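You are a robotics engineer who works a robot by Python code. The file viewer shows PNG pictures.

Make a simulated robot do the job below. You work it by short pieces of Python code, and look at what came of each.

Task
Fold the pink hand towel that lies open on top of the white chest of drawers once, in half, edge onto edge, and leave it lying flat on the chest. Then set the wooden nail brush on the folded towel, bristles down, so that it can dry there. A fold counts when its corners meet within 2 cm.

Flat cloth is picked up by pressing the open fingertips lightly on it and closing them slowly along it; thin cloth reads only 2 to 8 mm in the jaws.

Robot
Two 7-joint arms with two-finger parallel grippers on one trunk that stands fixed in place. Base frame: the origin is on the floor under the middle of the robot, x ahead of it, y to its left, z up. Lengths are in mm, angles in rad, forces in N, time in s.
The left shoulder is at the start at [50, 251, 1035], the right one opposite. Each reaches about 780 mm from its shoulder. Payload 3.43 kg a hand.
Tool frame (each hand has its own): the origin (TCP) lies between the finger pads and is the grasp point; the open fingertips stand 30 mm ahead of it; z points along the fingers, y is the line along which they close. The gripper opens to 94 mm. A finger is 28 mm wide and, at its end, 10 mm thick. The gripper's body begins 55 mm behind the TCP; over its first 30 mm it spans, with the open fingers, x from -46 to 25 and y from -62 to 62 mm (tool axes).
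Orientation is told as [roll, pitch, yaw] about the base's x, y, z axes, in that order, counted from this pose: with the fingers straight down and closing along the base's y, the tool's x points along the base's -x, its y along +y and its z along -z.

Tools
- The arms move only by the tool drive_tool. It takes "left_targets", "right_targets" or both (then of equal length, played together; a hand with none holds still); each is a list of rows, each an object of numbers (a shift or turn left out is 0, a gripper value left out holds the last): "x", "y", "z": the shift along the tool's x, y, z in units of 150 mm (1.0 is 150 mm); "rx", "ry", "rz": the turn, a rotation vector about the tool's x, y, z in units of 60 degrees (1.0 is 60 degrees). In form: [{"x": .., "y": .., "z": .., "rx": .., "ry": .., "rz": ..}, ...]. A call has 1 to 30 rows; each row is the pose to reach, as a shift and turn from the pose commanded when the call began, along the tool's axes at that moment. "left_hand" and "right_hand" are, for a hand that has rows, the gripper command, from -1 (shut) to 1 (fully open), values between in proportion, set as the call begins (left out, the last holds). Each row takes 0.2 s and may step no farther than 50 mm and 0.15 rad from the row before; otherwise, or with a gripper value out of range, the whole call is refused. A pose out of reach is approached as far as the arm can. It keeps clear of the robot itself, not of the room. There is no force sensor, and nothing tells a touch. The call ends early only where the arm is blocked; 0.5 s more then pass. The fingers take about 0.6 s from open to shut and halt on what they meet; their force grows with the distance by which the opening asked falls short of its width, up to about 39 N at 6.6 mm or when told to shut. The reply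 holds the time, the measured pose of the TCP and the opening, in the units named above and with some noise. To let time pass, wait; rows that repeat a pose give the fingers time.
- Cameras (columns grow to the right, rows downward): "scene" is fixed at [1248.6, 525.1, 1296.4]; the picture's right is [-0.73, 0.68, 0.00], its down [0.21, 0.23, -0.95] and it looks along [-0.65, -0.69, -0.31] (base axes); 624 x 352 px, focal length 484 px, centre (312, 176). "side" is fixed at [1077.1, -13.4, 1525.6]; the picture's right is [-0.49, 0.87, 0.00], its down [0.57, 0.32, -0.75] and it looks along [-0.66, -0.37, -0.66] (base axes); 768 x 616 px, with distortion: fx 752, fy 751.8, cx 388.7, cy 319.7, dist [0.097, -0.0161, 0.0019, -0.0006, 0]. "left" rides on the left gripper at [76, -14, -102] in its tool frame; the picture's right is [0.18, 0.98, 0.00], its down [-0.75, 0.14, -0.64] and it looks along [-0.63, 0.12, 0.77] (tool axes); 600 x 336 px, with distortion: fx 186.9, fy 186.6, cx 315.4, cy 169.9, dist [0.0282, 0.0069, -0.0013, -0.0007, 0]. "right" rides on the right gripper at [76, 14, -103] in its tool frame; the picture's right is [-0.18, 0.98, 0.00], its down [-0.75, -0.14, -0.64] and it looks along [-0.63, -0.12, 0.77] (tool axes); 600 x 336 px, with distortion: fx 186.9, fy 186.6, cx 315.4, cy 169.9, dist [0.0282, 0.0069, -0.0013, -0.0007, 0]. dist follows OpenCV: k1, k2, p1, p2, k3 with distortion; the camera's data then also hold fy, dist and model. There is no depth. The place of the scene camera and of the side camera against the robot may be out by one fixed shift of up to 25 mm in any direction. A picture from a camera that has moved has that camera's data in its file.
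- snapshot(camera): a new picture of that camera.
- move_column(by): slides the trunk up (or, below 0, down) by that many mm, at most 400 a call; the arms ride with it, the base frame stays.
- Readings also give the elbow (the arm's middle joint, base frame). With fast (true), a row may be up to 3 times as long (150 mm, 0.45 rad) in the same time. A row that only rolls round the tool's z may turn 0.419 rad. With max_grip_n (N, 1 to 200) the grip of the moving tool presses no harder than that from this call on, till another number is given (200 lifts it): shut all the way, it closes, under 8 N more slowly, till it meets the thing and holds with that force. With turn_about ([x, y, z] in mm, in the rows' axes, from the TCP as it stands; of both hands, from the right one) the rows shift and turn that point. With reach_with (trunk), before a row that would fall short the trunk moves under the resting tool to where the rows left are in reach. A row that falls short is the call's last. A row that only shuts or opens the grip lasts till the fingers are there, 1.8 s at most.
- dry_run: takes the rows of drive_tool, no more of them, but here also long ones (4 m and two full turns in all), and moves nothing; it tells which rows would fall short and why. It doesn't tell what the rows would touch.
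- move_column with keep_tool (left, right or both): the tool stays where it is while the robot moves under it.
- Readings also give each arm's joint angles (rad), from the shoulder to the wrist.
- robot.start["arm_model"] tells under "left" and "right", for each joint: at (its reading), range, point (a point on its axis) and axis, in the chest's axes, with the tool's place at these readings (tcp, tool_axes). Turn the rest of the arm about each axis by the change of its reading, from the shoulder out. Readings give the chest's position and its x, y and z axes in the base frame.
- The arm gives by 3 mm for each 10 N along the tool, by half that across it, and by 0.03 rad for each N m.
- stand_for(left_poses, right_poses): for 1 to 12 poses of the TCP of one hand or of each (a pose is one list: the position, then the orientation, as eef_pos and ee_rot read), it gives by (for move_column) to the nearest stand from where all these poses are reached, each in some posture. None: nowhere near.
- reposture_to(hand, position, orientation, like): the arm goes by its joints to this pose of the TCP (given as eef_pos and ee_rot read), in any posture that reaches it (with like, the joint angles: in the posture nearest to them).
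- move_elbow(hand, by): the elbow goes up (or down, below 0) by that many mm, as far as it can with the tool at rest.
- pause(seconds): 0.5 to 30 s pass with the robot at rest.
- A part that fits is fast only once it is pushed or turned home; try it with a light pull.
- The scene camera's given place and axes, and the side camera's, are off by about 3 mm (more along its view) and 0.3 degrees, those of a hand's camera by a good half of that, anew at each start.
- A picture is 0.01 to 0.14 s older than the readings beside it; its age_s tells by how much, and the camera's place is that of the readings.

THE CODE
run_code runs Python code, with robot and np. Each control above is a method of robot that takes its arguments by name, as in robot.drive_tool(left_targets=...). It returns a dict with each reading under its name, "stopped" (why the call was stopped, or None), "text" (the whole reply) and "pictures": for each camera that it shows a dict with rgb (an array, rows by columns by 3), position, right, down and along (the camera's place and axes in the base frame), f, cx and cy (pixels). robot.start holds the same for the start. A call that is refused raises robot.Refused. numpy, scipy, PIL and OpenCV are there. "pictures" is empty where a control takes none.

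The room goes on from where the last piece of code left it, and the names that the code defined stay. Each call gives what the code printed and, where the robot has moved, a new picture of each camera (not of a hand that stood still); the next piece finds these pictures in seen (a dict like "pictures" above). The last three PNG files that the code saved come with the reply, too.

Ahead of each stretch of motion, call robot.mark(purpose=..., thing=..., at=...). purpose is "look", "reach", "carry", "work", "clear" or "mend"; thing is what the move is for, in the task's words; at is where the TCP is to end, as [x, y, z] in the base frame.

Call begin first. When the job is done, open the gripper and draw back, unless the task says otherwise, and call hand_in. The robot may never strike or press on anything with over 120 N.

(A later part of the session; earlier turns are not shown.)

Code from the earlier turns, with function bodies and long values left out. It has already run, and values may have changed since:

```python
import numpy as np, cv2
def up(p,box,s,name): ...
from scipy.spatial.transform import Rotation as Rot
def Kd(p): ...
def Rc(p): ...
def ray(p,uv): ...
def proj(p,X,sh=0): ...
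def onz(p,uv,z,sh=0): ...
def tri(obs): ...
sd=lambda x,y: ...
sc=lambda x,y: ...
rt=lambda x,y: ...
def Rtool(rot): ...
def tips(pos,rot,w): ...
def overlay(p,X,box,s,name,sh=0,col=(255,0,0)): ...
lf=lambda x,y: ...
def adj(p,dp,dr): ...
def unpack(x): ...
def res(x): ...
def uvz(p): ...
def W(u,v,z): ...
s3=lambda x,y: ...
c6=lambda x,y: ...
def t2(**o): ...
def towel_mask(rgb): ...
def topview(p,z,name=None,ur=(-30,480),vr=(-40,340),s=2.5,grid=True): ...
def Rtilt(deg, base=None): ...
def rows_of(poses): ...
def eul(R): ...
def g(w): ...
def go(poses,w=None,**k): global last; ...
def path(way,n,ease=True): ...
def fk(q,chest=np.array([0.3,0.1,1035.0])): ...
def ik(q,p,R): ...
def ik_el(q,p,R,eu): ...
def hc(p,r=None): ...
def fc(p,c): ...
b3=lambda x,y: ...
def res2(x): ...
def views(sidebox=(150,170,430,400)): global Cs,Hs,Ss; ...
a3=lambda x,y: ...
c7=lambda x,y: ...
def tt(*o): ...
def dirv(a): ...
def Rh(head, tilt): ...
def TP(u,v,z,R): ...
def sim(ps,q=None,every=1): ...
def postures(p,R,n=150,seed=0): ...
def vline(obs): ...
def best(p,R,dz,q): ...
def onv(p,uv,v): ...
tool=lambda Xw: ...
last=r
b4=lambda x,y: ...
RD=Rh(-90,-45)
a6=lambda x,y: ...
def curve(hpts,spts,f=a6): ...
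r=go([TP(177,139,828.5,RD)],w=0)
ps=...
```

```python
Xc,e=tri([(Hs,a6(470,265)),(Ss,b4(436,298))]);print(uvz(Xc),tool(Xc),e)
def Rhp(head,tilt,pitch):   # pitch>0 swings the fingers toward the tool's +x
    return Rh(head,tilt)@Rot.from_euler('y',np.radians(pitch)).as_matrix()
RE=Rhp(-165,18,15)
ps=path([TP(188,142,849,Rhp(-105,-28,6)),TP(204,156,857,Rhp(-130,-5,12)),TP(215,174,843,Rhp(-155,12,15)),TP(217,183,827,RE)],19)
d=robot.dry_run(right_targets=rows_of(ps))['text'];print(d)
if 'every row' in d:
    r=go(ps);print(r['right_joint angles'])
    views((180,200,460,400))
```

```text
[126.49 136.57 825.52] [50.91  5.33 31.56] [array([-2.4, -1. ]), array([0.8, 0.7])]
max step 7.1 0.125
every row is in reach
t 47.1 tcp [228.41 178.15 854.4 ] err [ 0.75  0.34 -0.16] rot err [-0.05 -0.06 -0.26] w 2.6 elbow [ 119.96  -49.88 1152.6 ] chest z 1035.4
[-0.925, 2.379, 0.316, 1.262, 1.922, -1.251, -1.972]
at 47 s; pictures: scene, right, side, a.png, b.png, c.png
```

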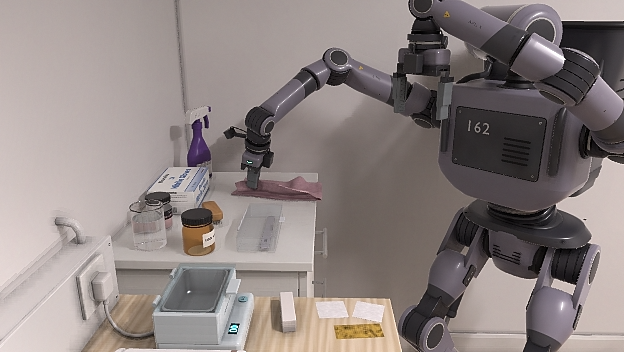

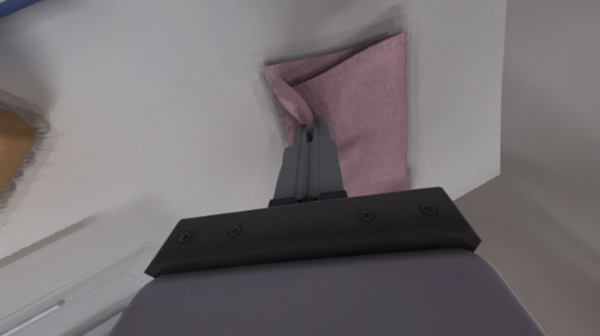

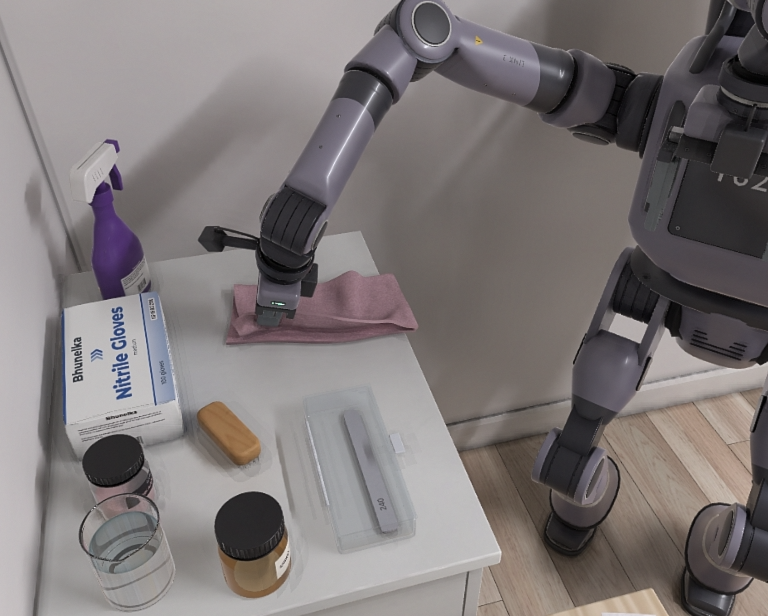

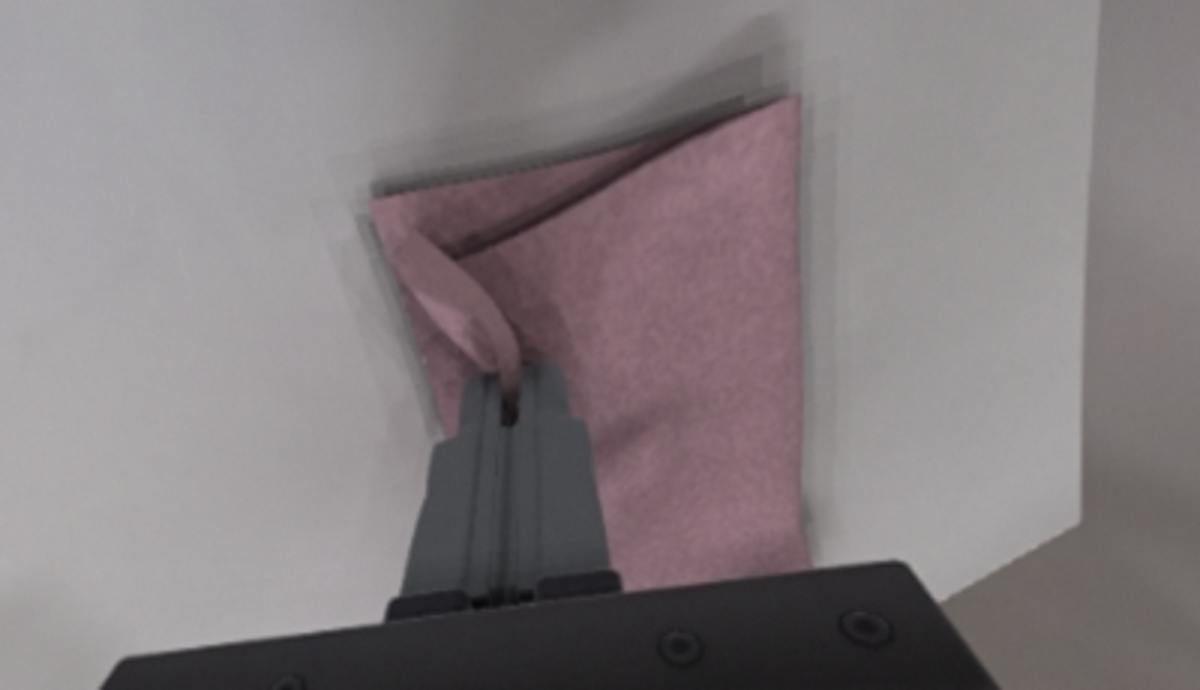

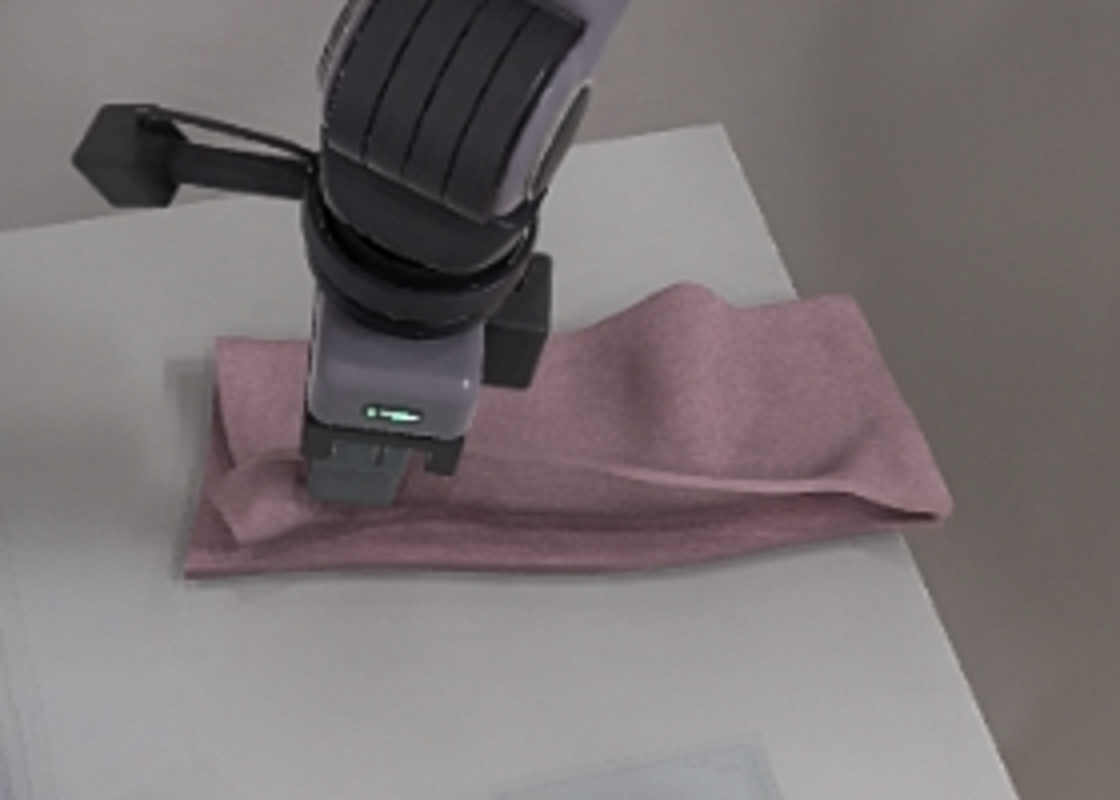

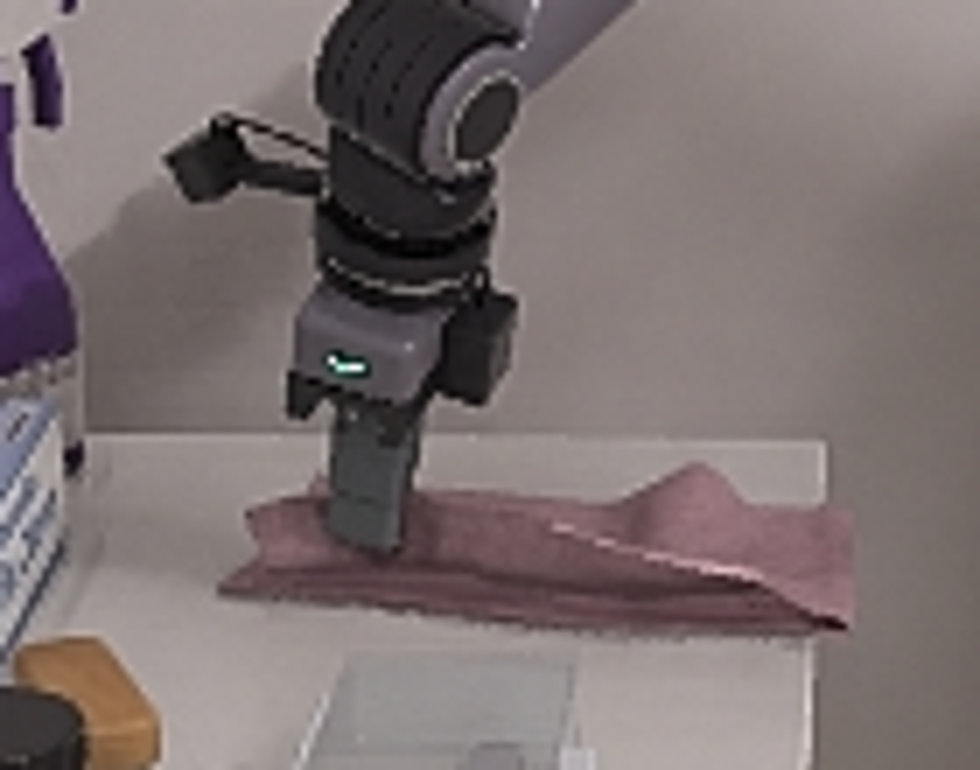

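```python
Rm=Rtool(last['right_ee_rot']);pm=np.array(last['right_eef_pos'])
print('C',tt((Hs,a3(372,200)),(Ss,b4(185,570)),(Cs,c7(218,588))))
print('D',tt((Hs,a3(412,229)),(Ss,b4(206,491)),(Cs,c7(247,513))))
print('fold back end',tt((Hs,a3(800,97)),(Ss,b4(217,338))))
print('A',tt((Ss,b4(951,502)),(Cs,c7(853,612))))
print('B',tt((Ss,b4(940,520)),(Cs,c7(850,630))))
topview(Hs,808,'a.png',ur=(70,290),vr=(80,280),s=4)
topview(Ss,806,'b.png',ur=(50,330),vr=(-60,280),s=3)
up(Hs,(240,30,360,150),8,'c.png')
```

```text
C (array([221.72, 243.18, 802.38]), [array([-0.3, -0.5]), array([-0.2,  0.1]), array([ 0.2, -0. ])])
D (array([219.31, 231.35, 833.89]), [array([0.5, 0.9]), array([-0.1, -0.1]), array([-0.2,  0. ])])
fold back end (array([105.6 , 216.87, 809.41]), [array([-0.2, -0.4]), array([ 0.2, -0.1])])
A (array([271.6 , -16.02, 813.57]), [array([ 0., -0.]), array([0., 0.])])
B (array([268.98, -13.94, 804.38]), [array([ 0.6, -0.6]), array([-0.3,  0.2])])
at 47 s; pictures: a.png, b.png, c.png
```

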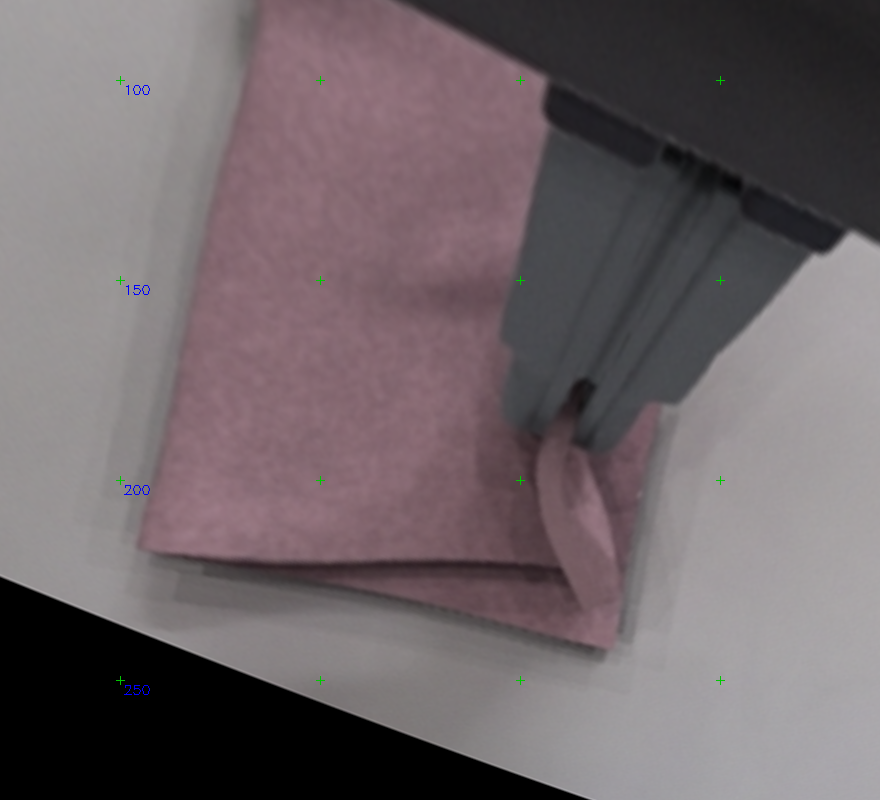

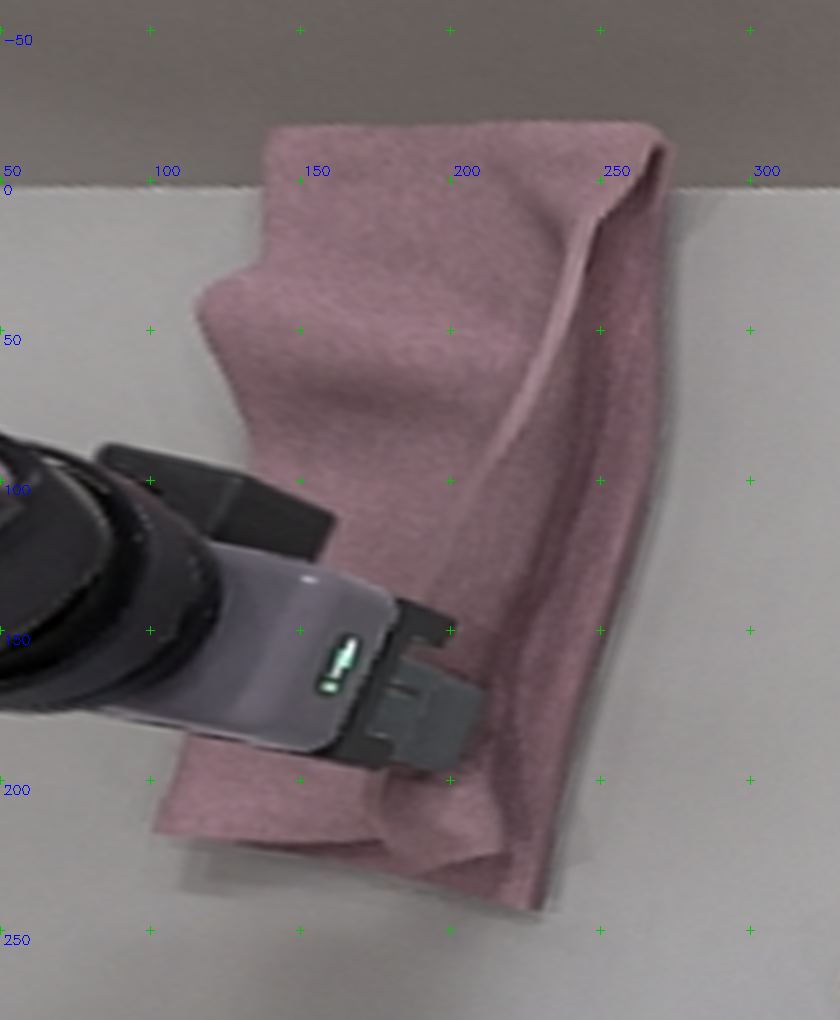

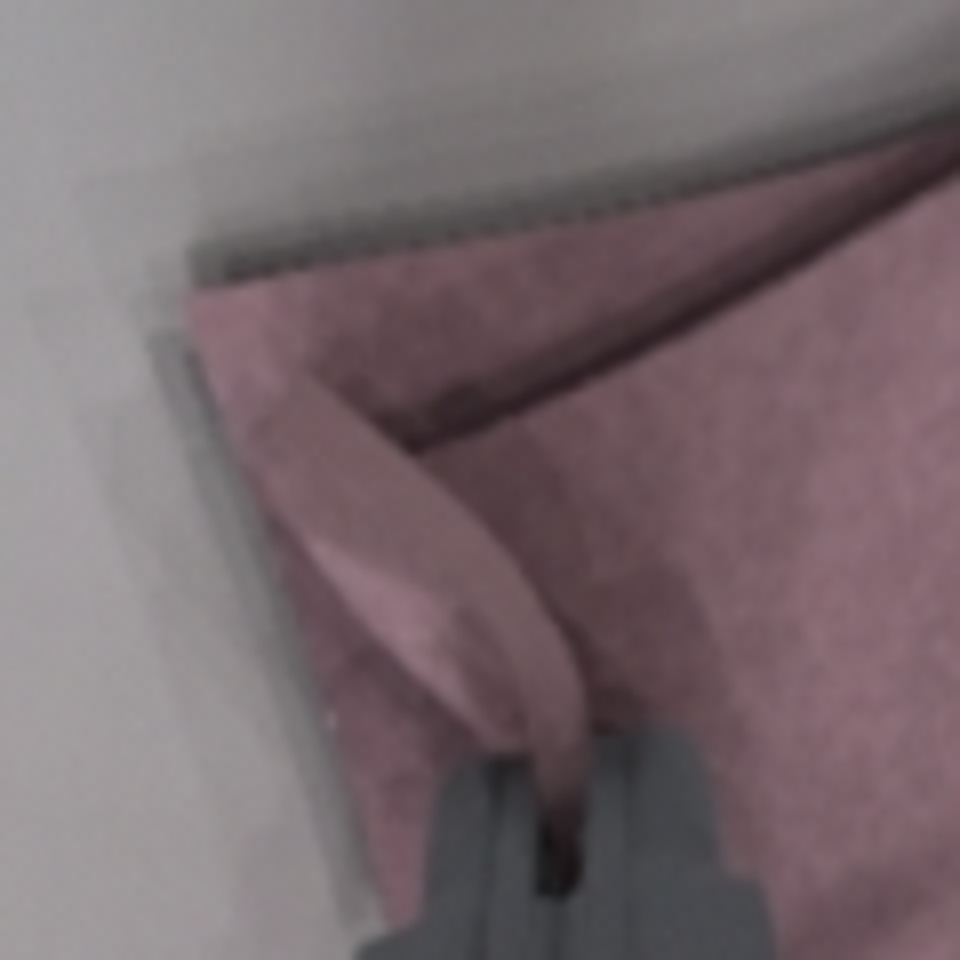

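```python
RE=Rhp(-166,18,13)
r=go(path([TP(214,186,817,RE),TP(207,188,814,RE)],5))
views((180,200,460,400))
Rm=Rtool(last['right_ee_rot']);pm=np.array(last['right_eef_pos'])
topview(Hs,808,'c.png',ur=(70,290),vr=(80,280),s=4);
```

```text
max step 4.6 0.013
t 48.4 tcp [217.28 181.84 843.7 ] err [-0.11 -1.8   1.9 ] rot err [-0.17  0.1  -0.26] w 2.6 elbow [ 117.68  -46.49 1141.  ] chest z 1035.4
at 49 s; pictures: scene, right, side, a.png, b.png, c.png
```

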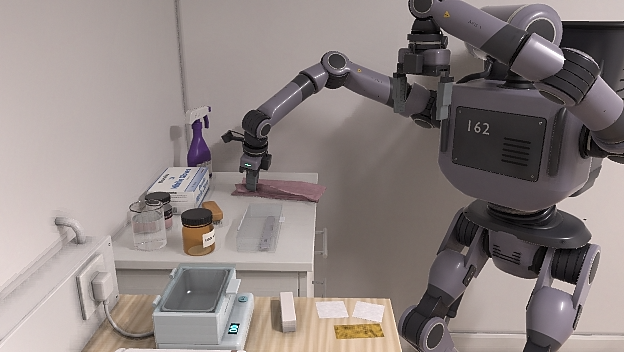

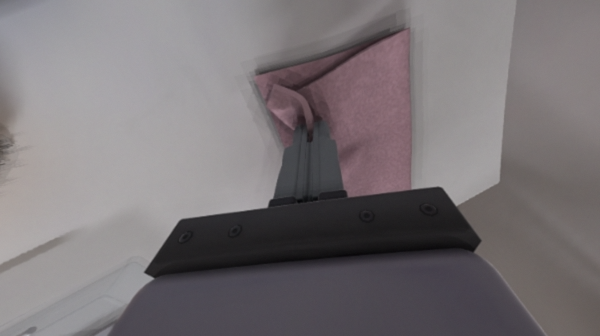

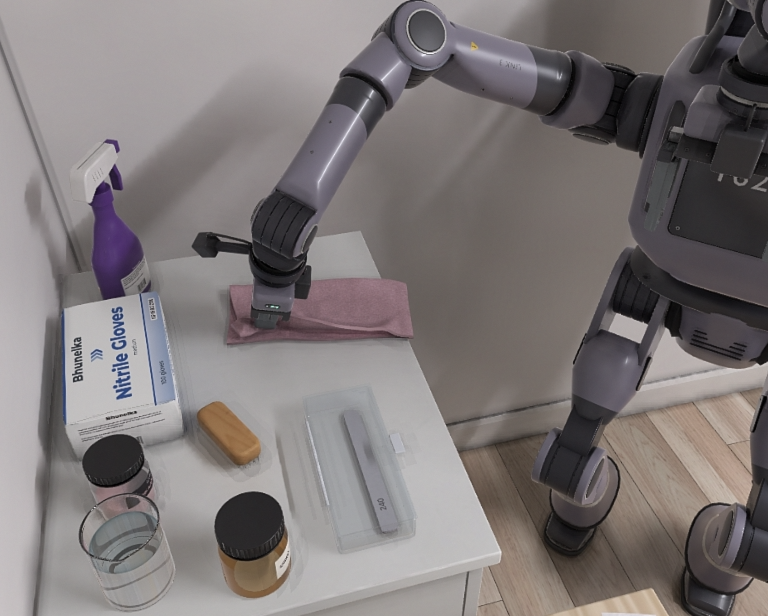

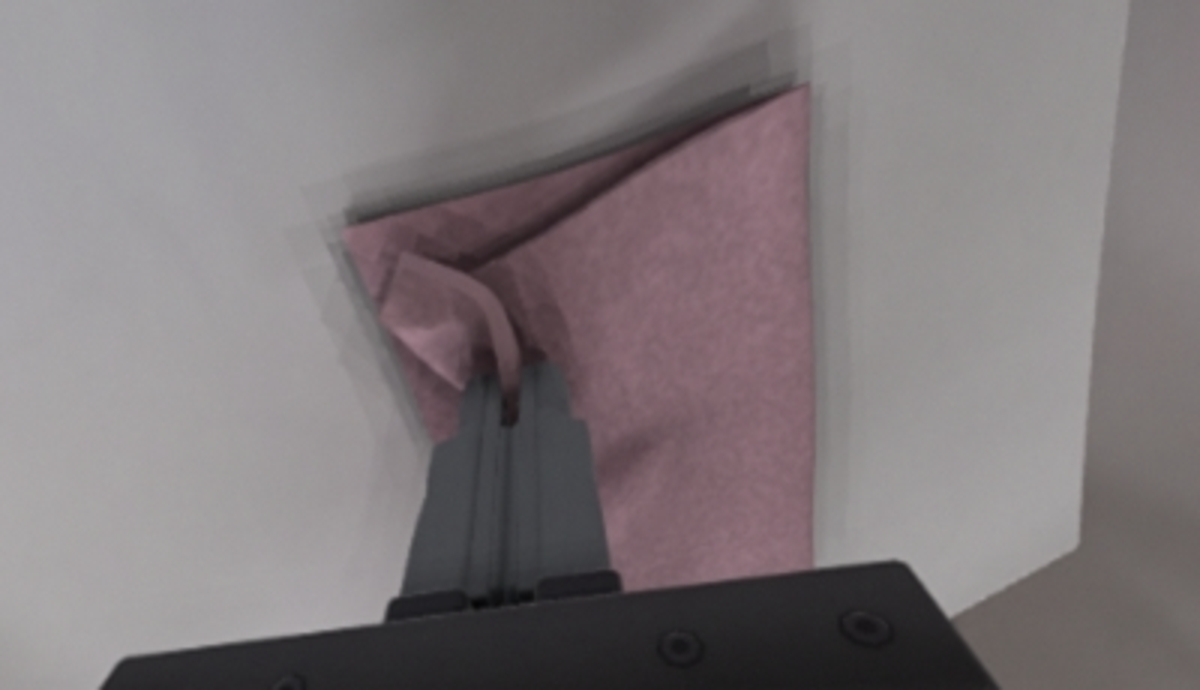

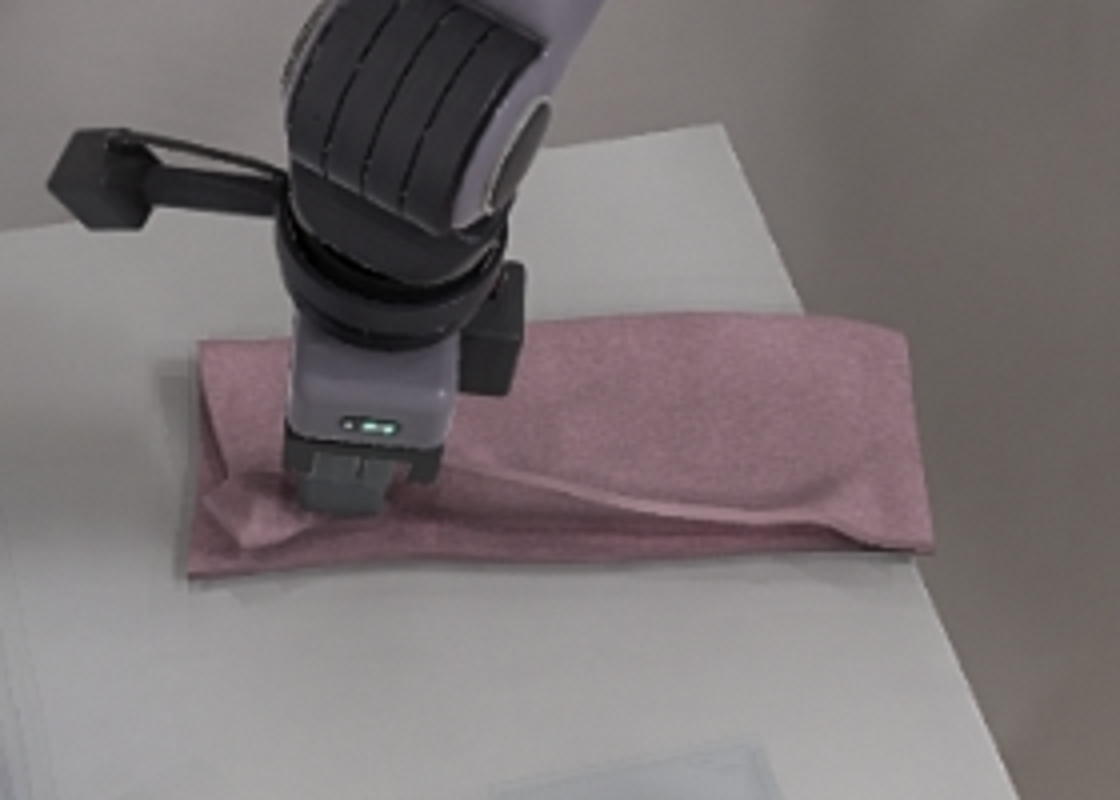

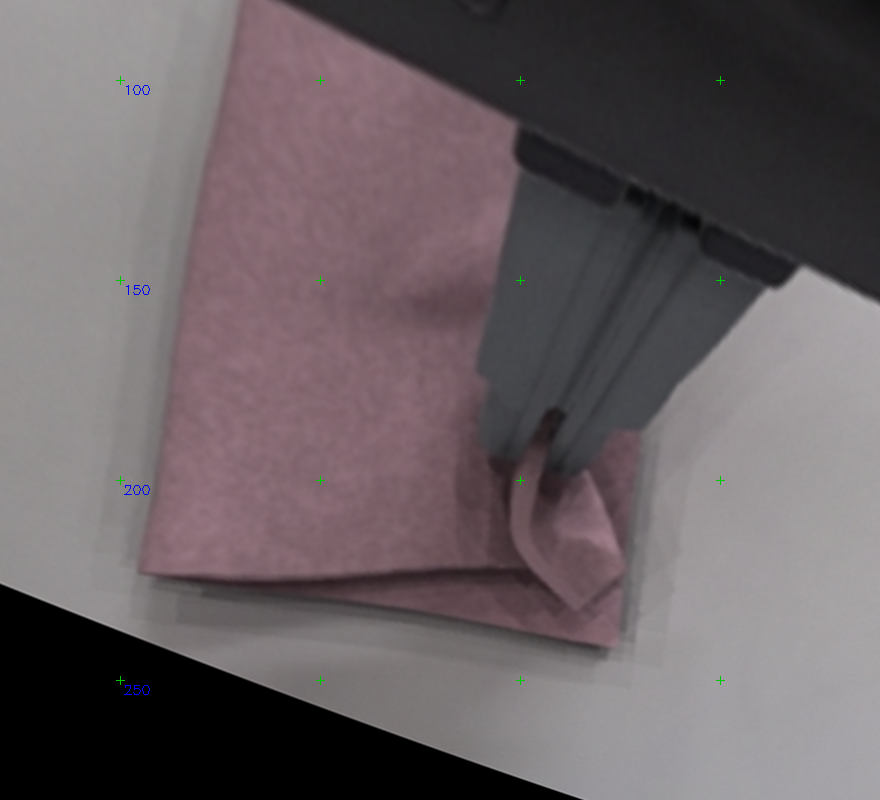

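```python
print('C',tt((Hs,a3(344,229)),(Ss,b4(189,573))))
print('D',tt((Hs,a3(403,251)),(Ss,b4(204,498))))
print('bulge',tt((Hs,a3(380,313)),(Ss,b4(243,546))))
print('fold back end',tt((Hs,a3(808,84)),(Ss,b4(198,341))))
topview(Ss,806,'b.png',ur=(50,330),vr=(-60,280),s=3)
up(Cs,(220,160,340,215),10,'a.png')
up(Ss,(215,295,295,355),12,'c.png')
```

```text
C (array([223.36, 241.97, 802.29]), [array([0.1, 0.2]), array([-0.1, -0. ])])
D (array([215.22, 232.69, 827.34]), [array([0.2, 0.5]), array([-0.2,  0. ])])
bulge (array([225.52, 223.06, 811.82]), [array([0.3, 0.6]), array([-0.3,  0.1])])
fold back end (array([107.35, 223.72, 810.9 ]), [array([-0.3, -0.6]), array([ 0.2, -0.1])])
at 49 s; pictures: b.png, a.png, c.png
```

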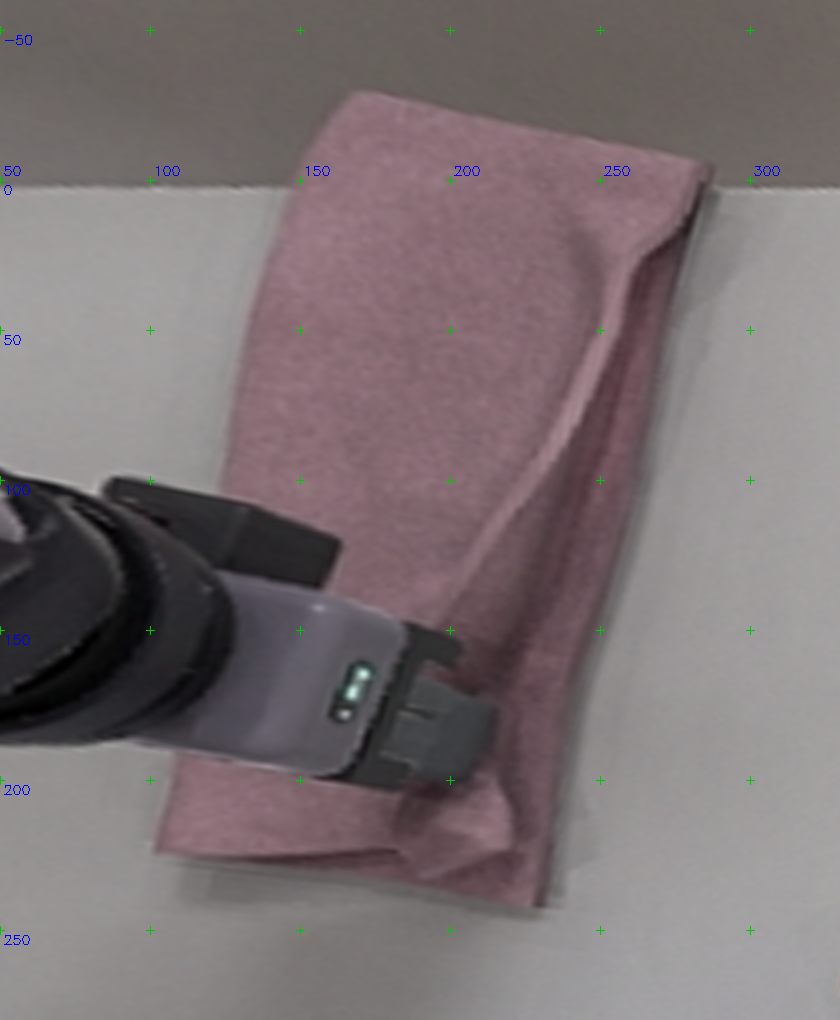

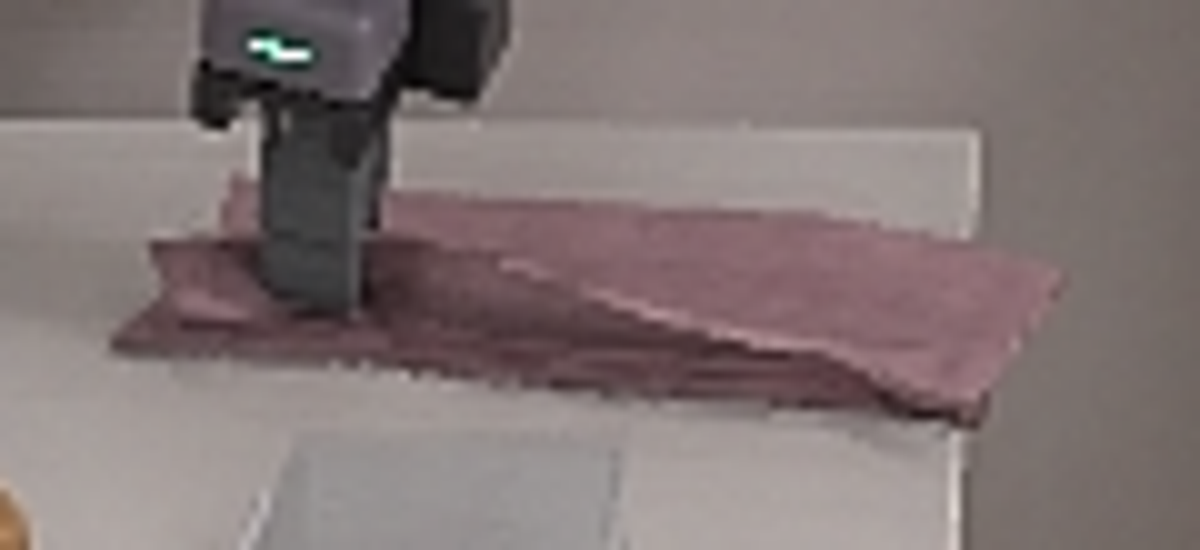

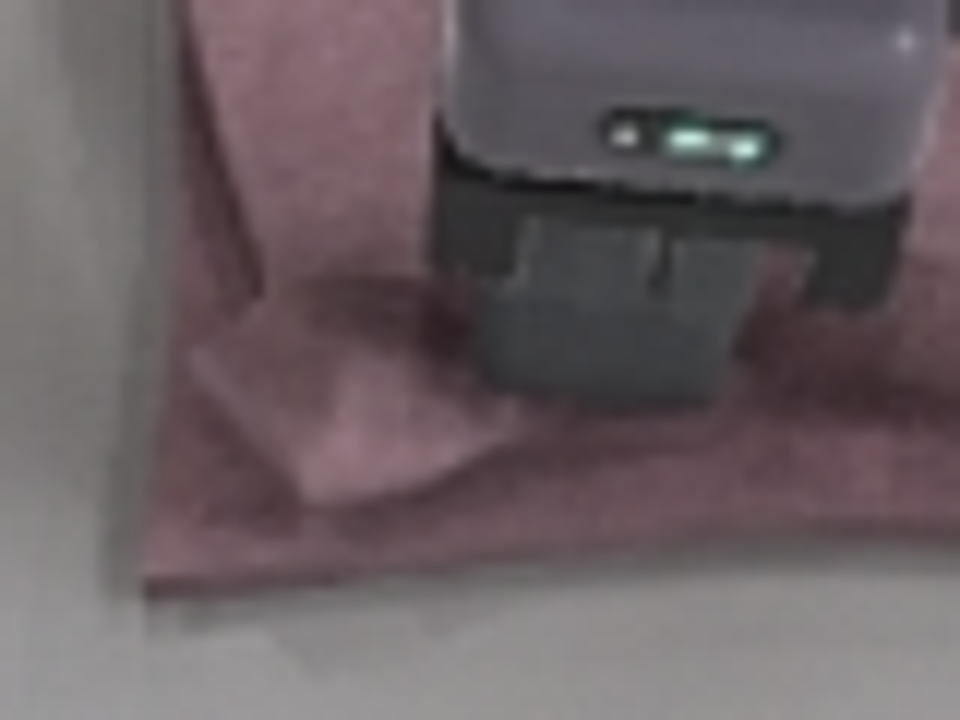

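```python
robot.mark(purpose='clear',thing='pink hand towel',at=[float(x) for x in TP(215,190,850,RE)[0]])
r=go([TP(211,189,818,RE)],w=24)
r=go(path([TP(217,191,838,RE),TP(210,192,856,Rhp(-168,12,13))],4))
RF=Rhp(-170,0,12)
robot.mark(purpose='mend',thing='pink hand towel: back end of the fold',at=[float(x) for x in TP(130,200,816,RF)[0]])
r=go(path([TP(170,194,864,Rhp(-169,5,12)),TP(135,196,856,RF)],6),w=0)
views((180,200,460,400))
topview(Ss,808,'c.png',ur=(50,330),vr=(-60,280),s=3);
```

```text
t 49.3 tcp [223.07 184.7  846.8 ] err [1.67 0.06 1.  ] rot err [-0.17  0.1  -0.26] w 23.5 elbow [ 124.17  -44.19 1142.9 ] chest z 1035.4
max step 13.9 0.054
t 50.6 tcp [218.88 186.44 885.2 ] err [ 1.54 -0.22  0.61] rot err [-0.09  0.02  0.19] w 23.5 elbow [  87.39  -53.81 1157.5 ] chest z 1035.4
max step 17.8 0.049
t 52.3 tcp [135.92 189.58 887.  ] err [-0.16 -0.28  1.66] rot err [-0.03 -0.02  0.15] w 0.2 elbow [ -18.74  -80.93 1119.3 ] chest z 1035.4
at 52 s; pictures: scene, right, side, a.png, b.png, c.png
```

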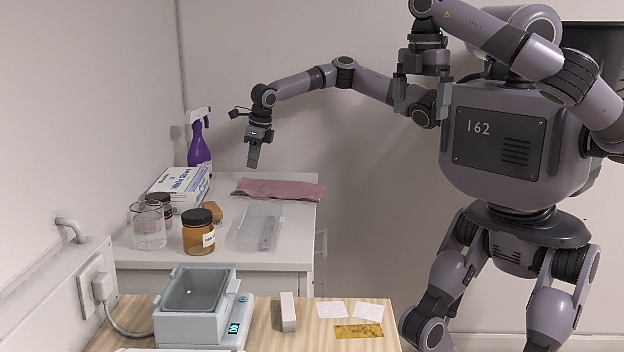

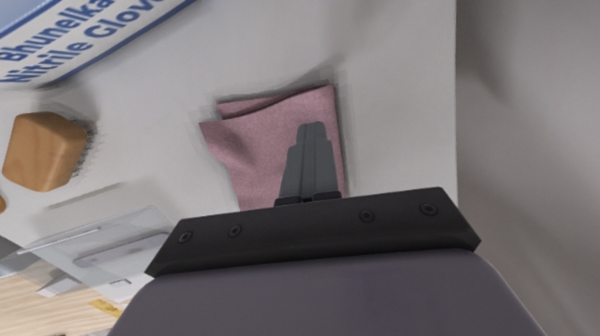

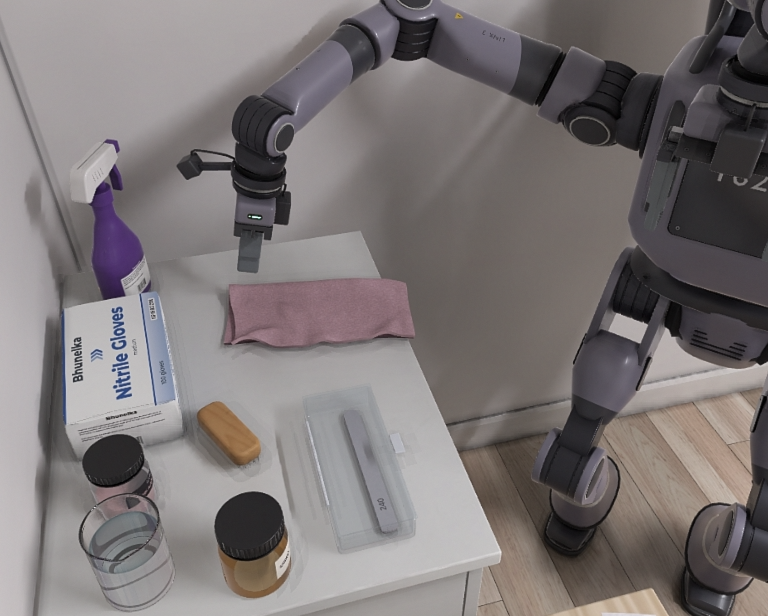

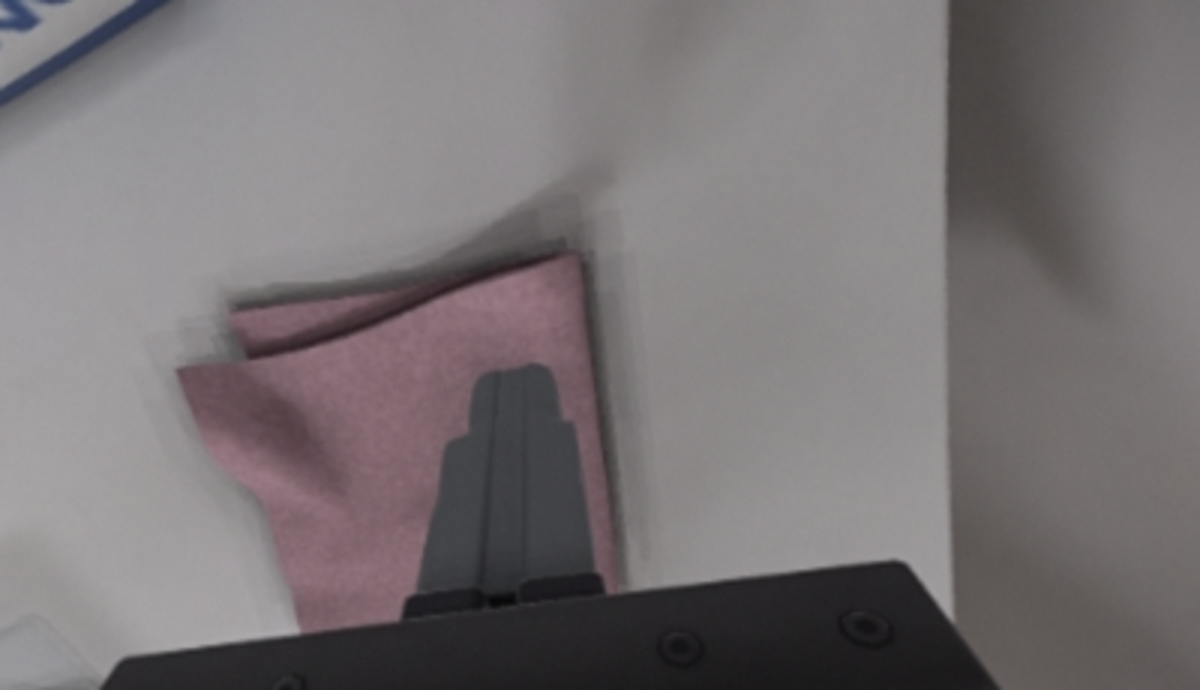

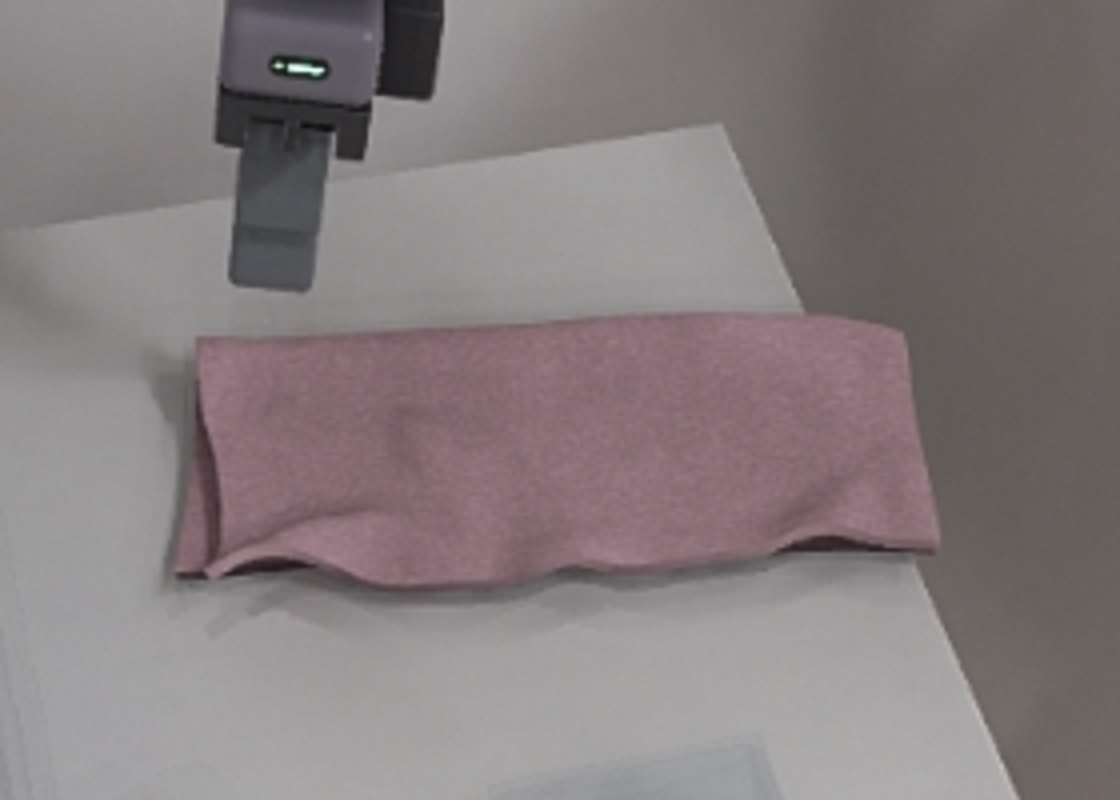

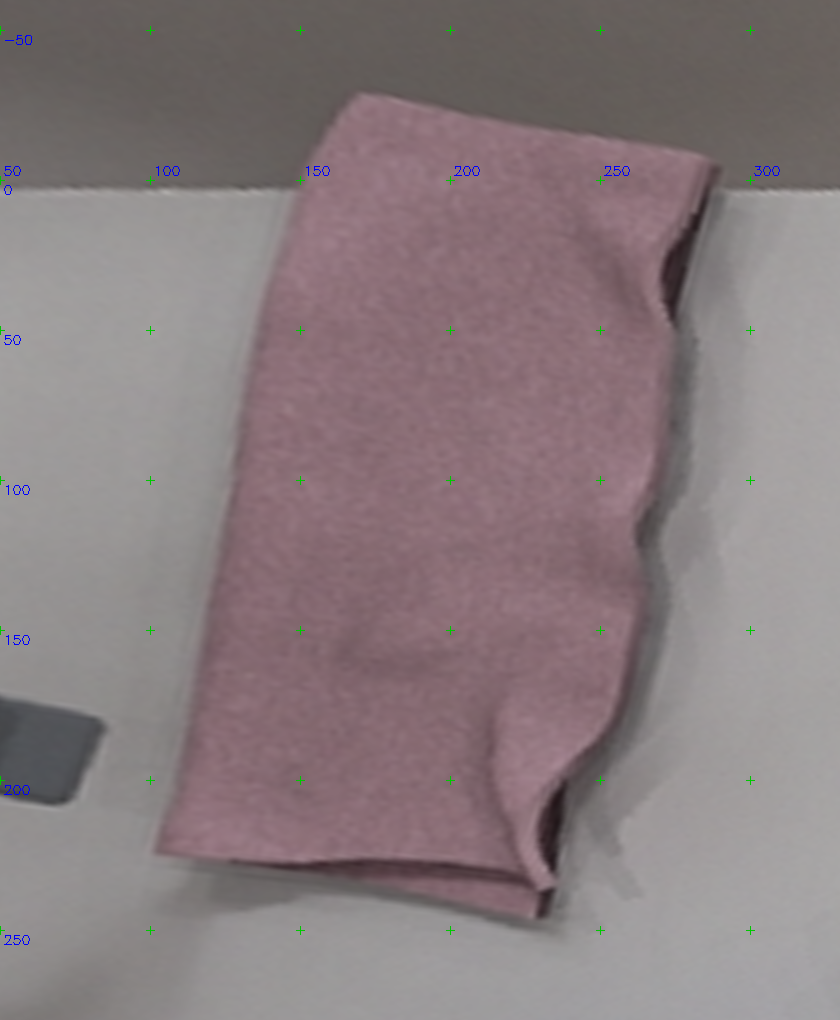

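```python
views((180,200,460,400))
Cc,e1=tt((Hs,a3(230,314)),(Ss,b4(177,572)));Dc,e2=tt((Hs,a3(177,369)),(Ss,b4(208,571)))
print('C',Cc,e1,'D',Dc,e2,'gap',Dc-Cc,np.linalg.norm(Dc-Cc))
print('fold back end',tt((Hs,a3(577,253)),(Ss,b4(197,338))))
print('tcp',uvz(last['right_eef_pos']),last['right_joint angles'])
up(Cs,(220,160,340,215),10,'a.png')
topview(Hs,808,'b.png',ur=(70,290),vr=(80,280),s=4)
up(Hs,(185,65,365,215),6,'c.png')
```

```text
C [223.15 244.96 803.51] [array([-0.5, -0.8]), array([ 0.5, -0.1])] D [241.38 235.19 817.75] [array([-0.2, -0.3]), array([ 0.2, -0.1])] gap [18.24 -9.78 14.24] 25.11969178380948
fold back end (array([108.86, 223.9 , 813.42]), [array([-0.2, -0.5]), array([ 0.3, -0.1])])
tcp [135.92 189.58 887.  ] [-0.457, 1.923, 0.208, 1.388, 1.772, -1.234, -2.25]
at 52 s; pictures: a.png, b.png, c.png
```

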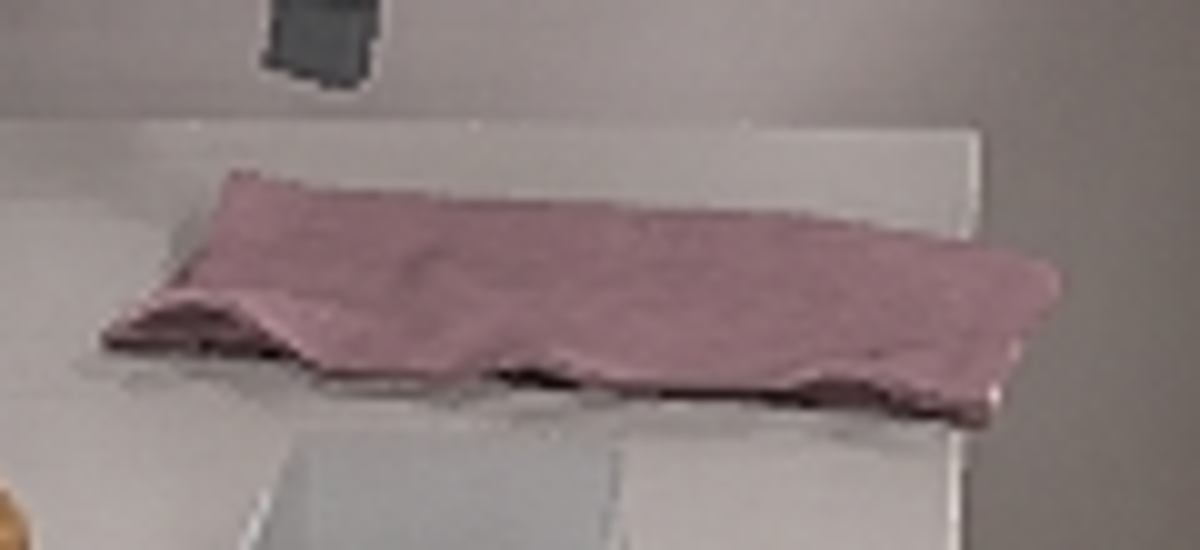

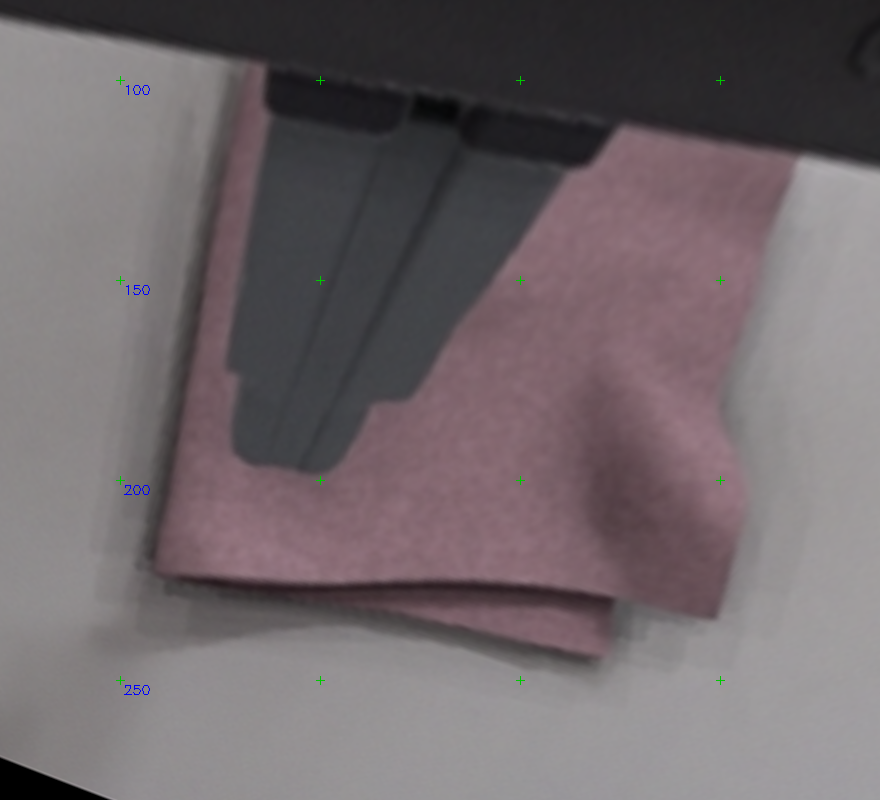

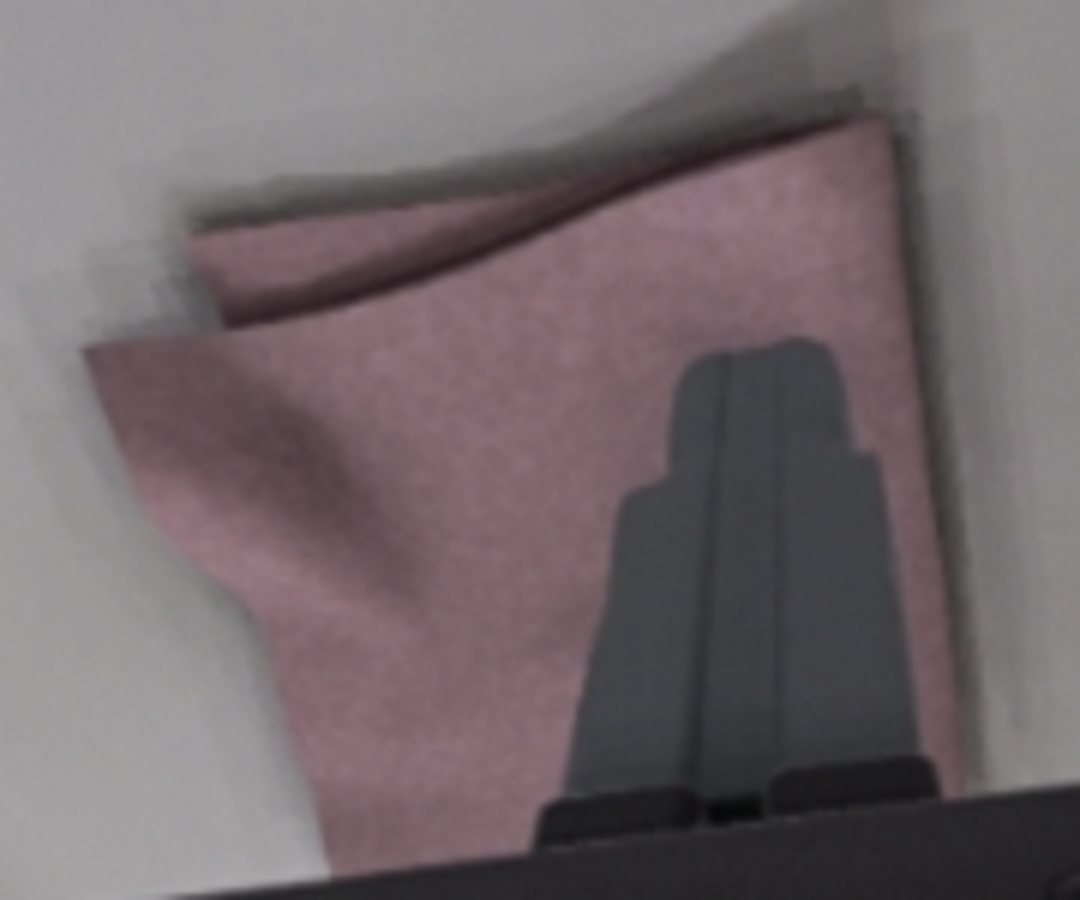

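```python
RF=Rhp(-170,0,2)
robot.mark(purpose='mend',thing='pink hand towel: roll the back end of the fold to bring the corners together',at=[float(x) for x in TP(116,217,810,RF)[0]])
r=go(path([TP(134,202,825,RF),TP(134,203,810,RF)],5))
r=go(path([TP(123,211,810,RF)],4))
views((180,200,460,400))
topview(Hs,808,'a.png',ur=(70,290),vr=(80,280),s=4)
topview(Ss,808,'c.png',ur=(50,330),vr=(-60,280),s=3);
```

```text
max step 12.9 0.058
t 53.7 tcp [134.38 200.1  840.5 ] err [ 0.19 -1.87  0.52] rot err [-0.08  0.01  0.21] w 0.2 elbow [  20.24  -58.86 1109.  ] chest z 1035.4
max step 4.2 0.0
t 54.8 tcp [122.31 208.24 840.9 ] err [-0.87 -1.73  0.92] rot err [-0.14 -0.1   0.15] w 0.2 elbow [  20.78  -54.9  1105.6 ] chest z 1035.4
at 55 s; pictures: scene, right, side, b.png, a.png, c.png
```

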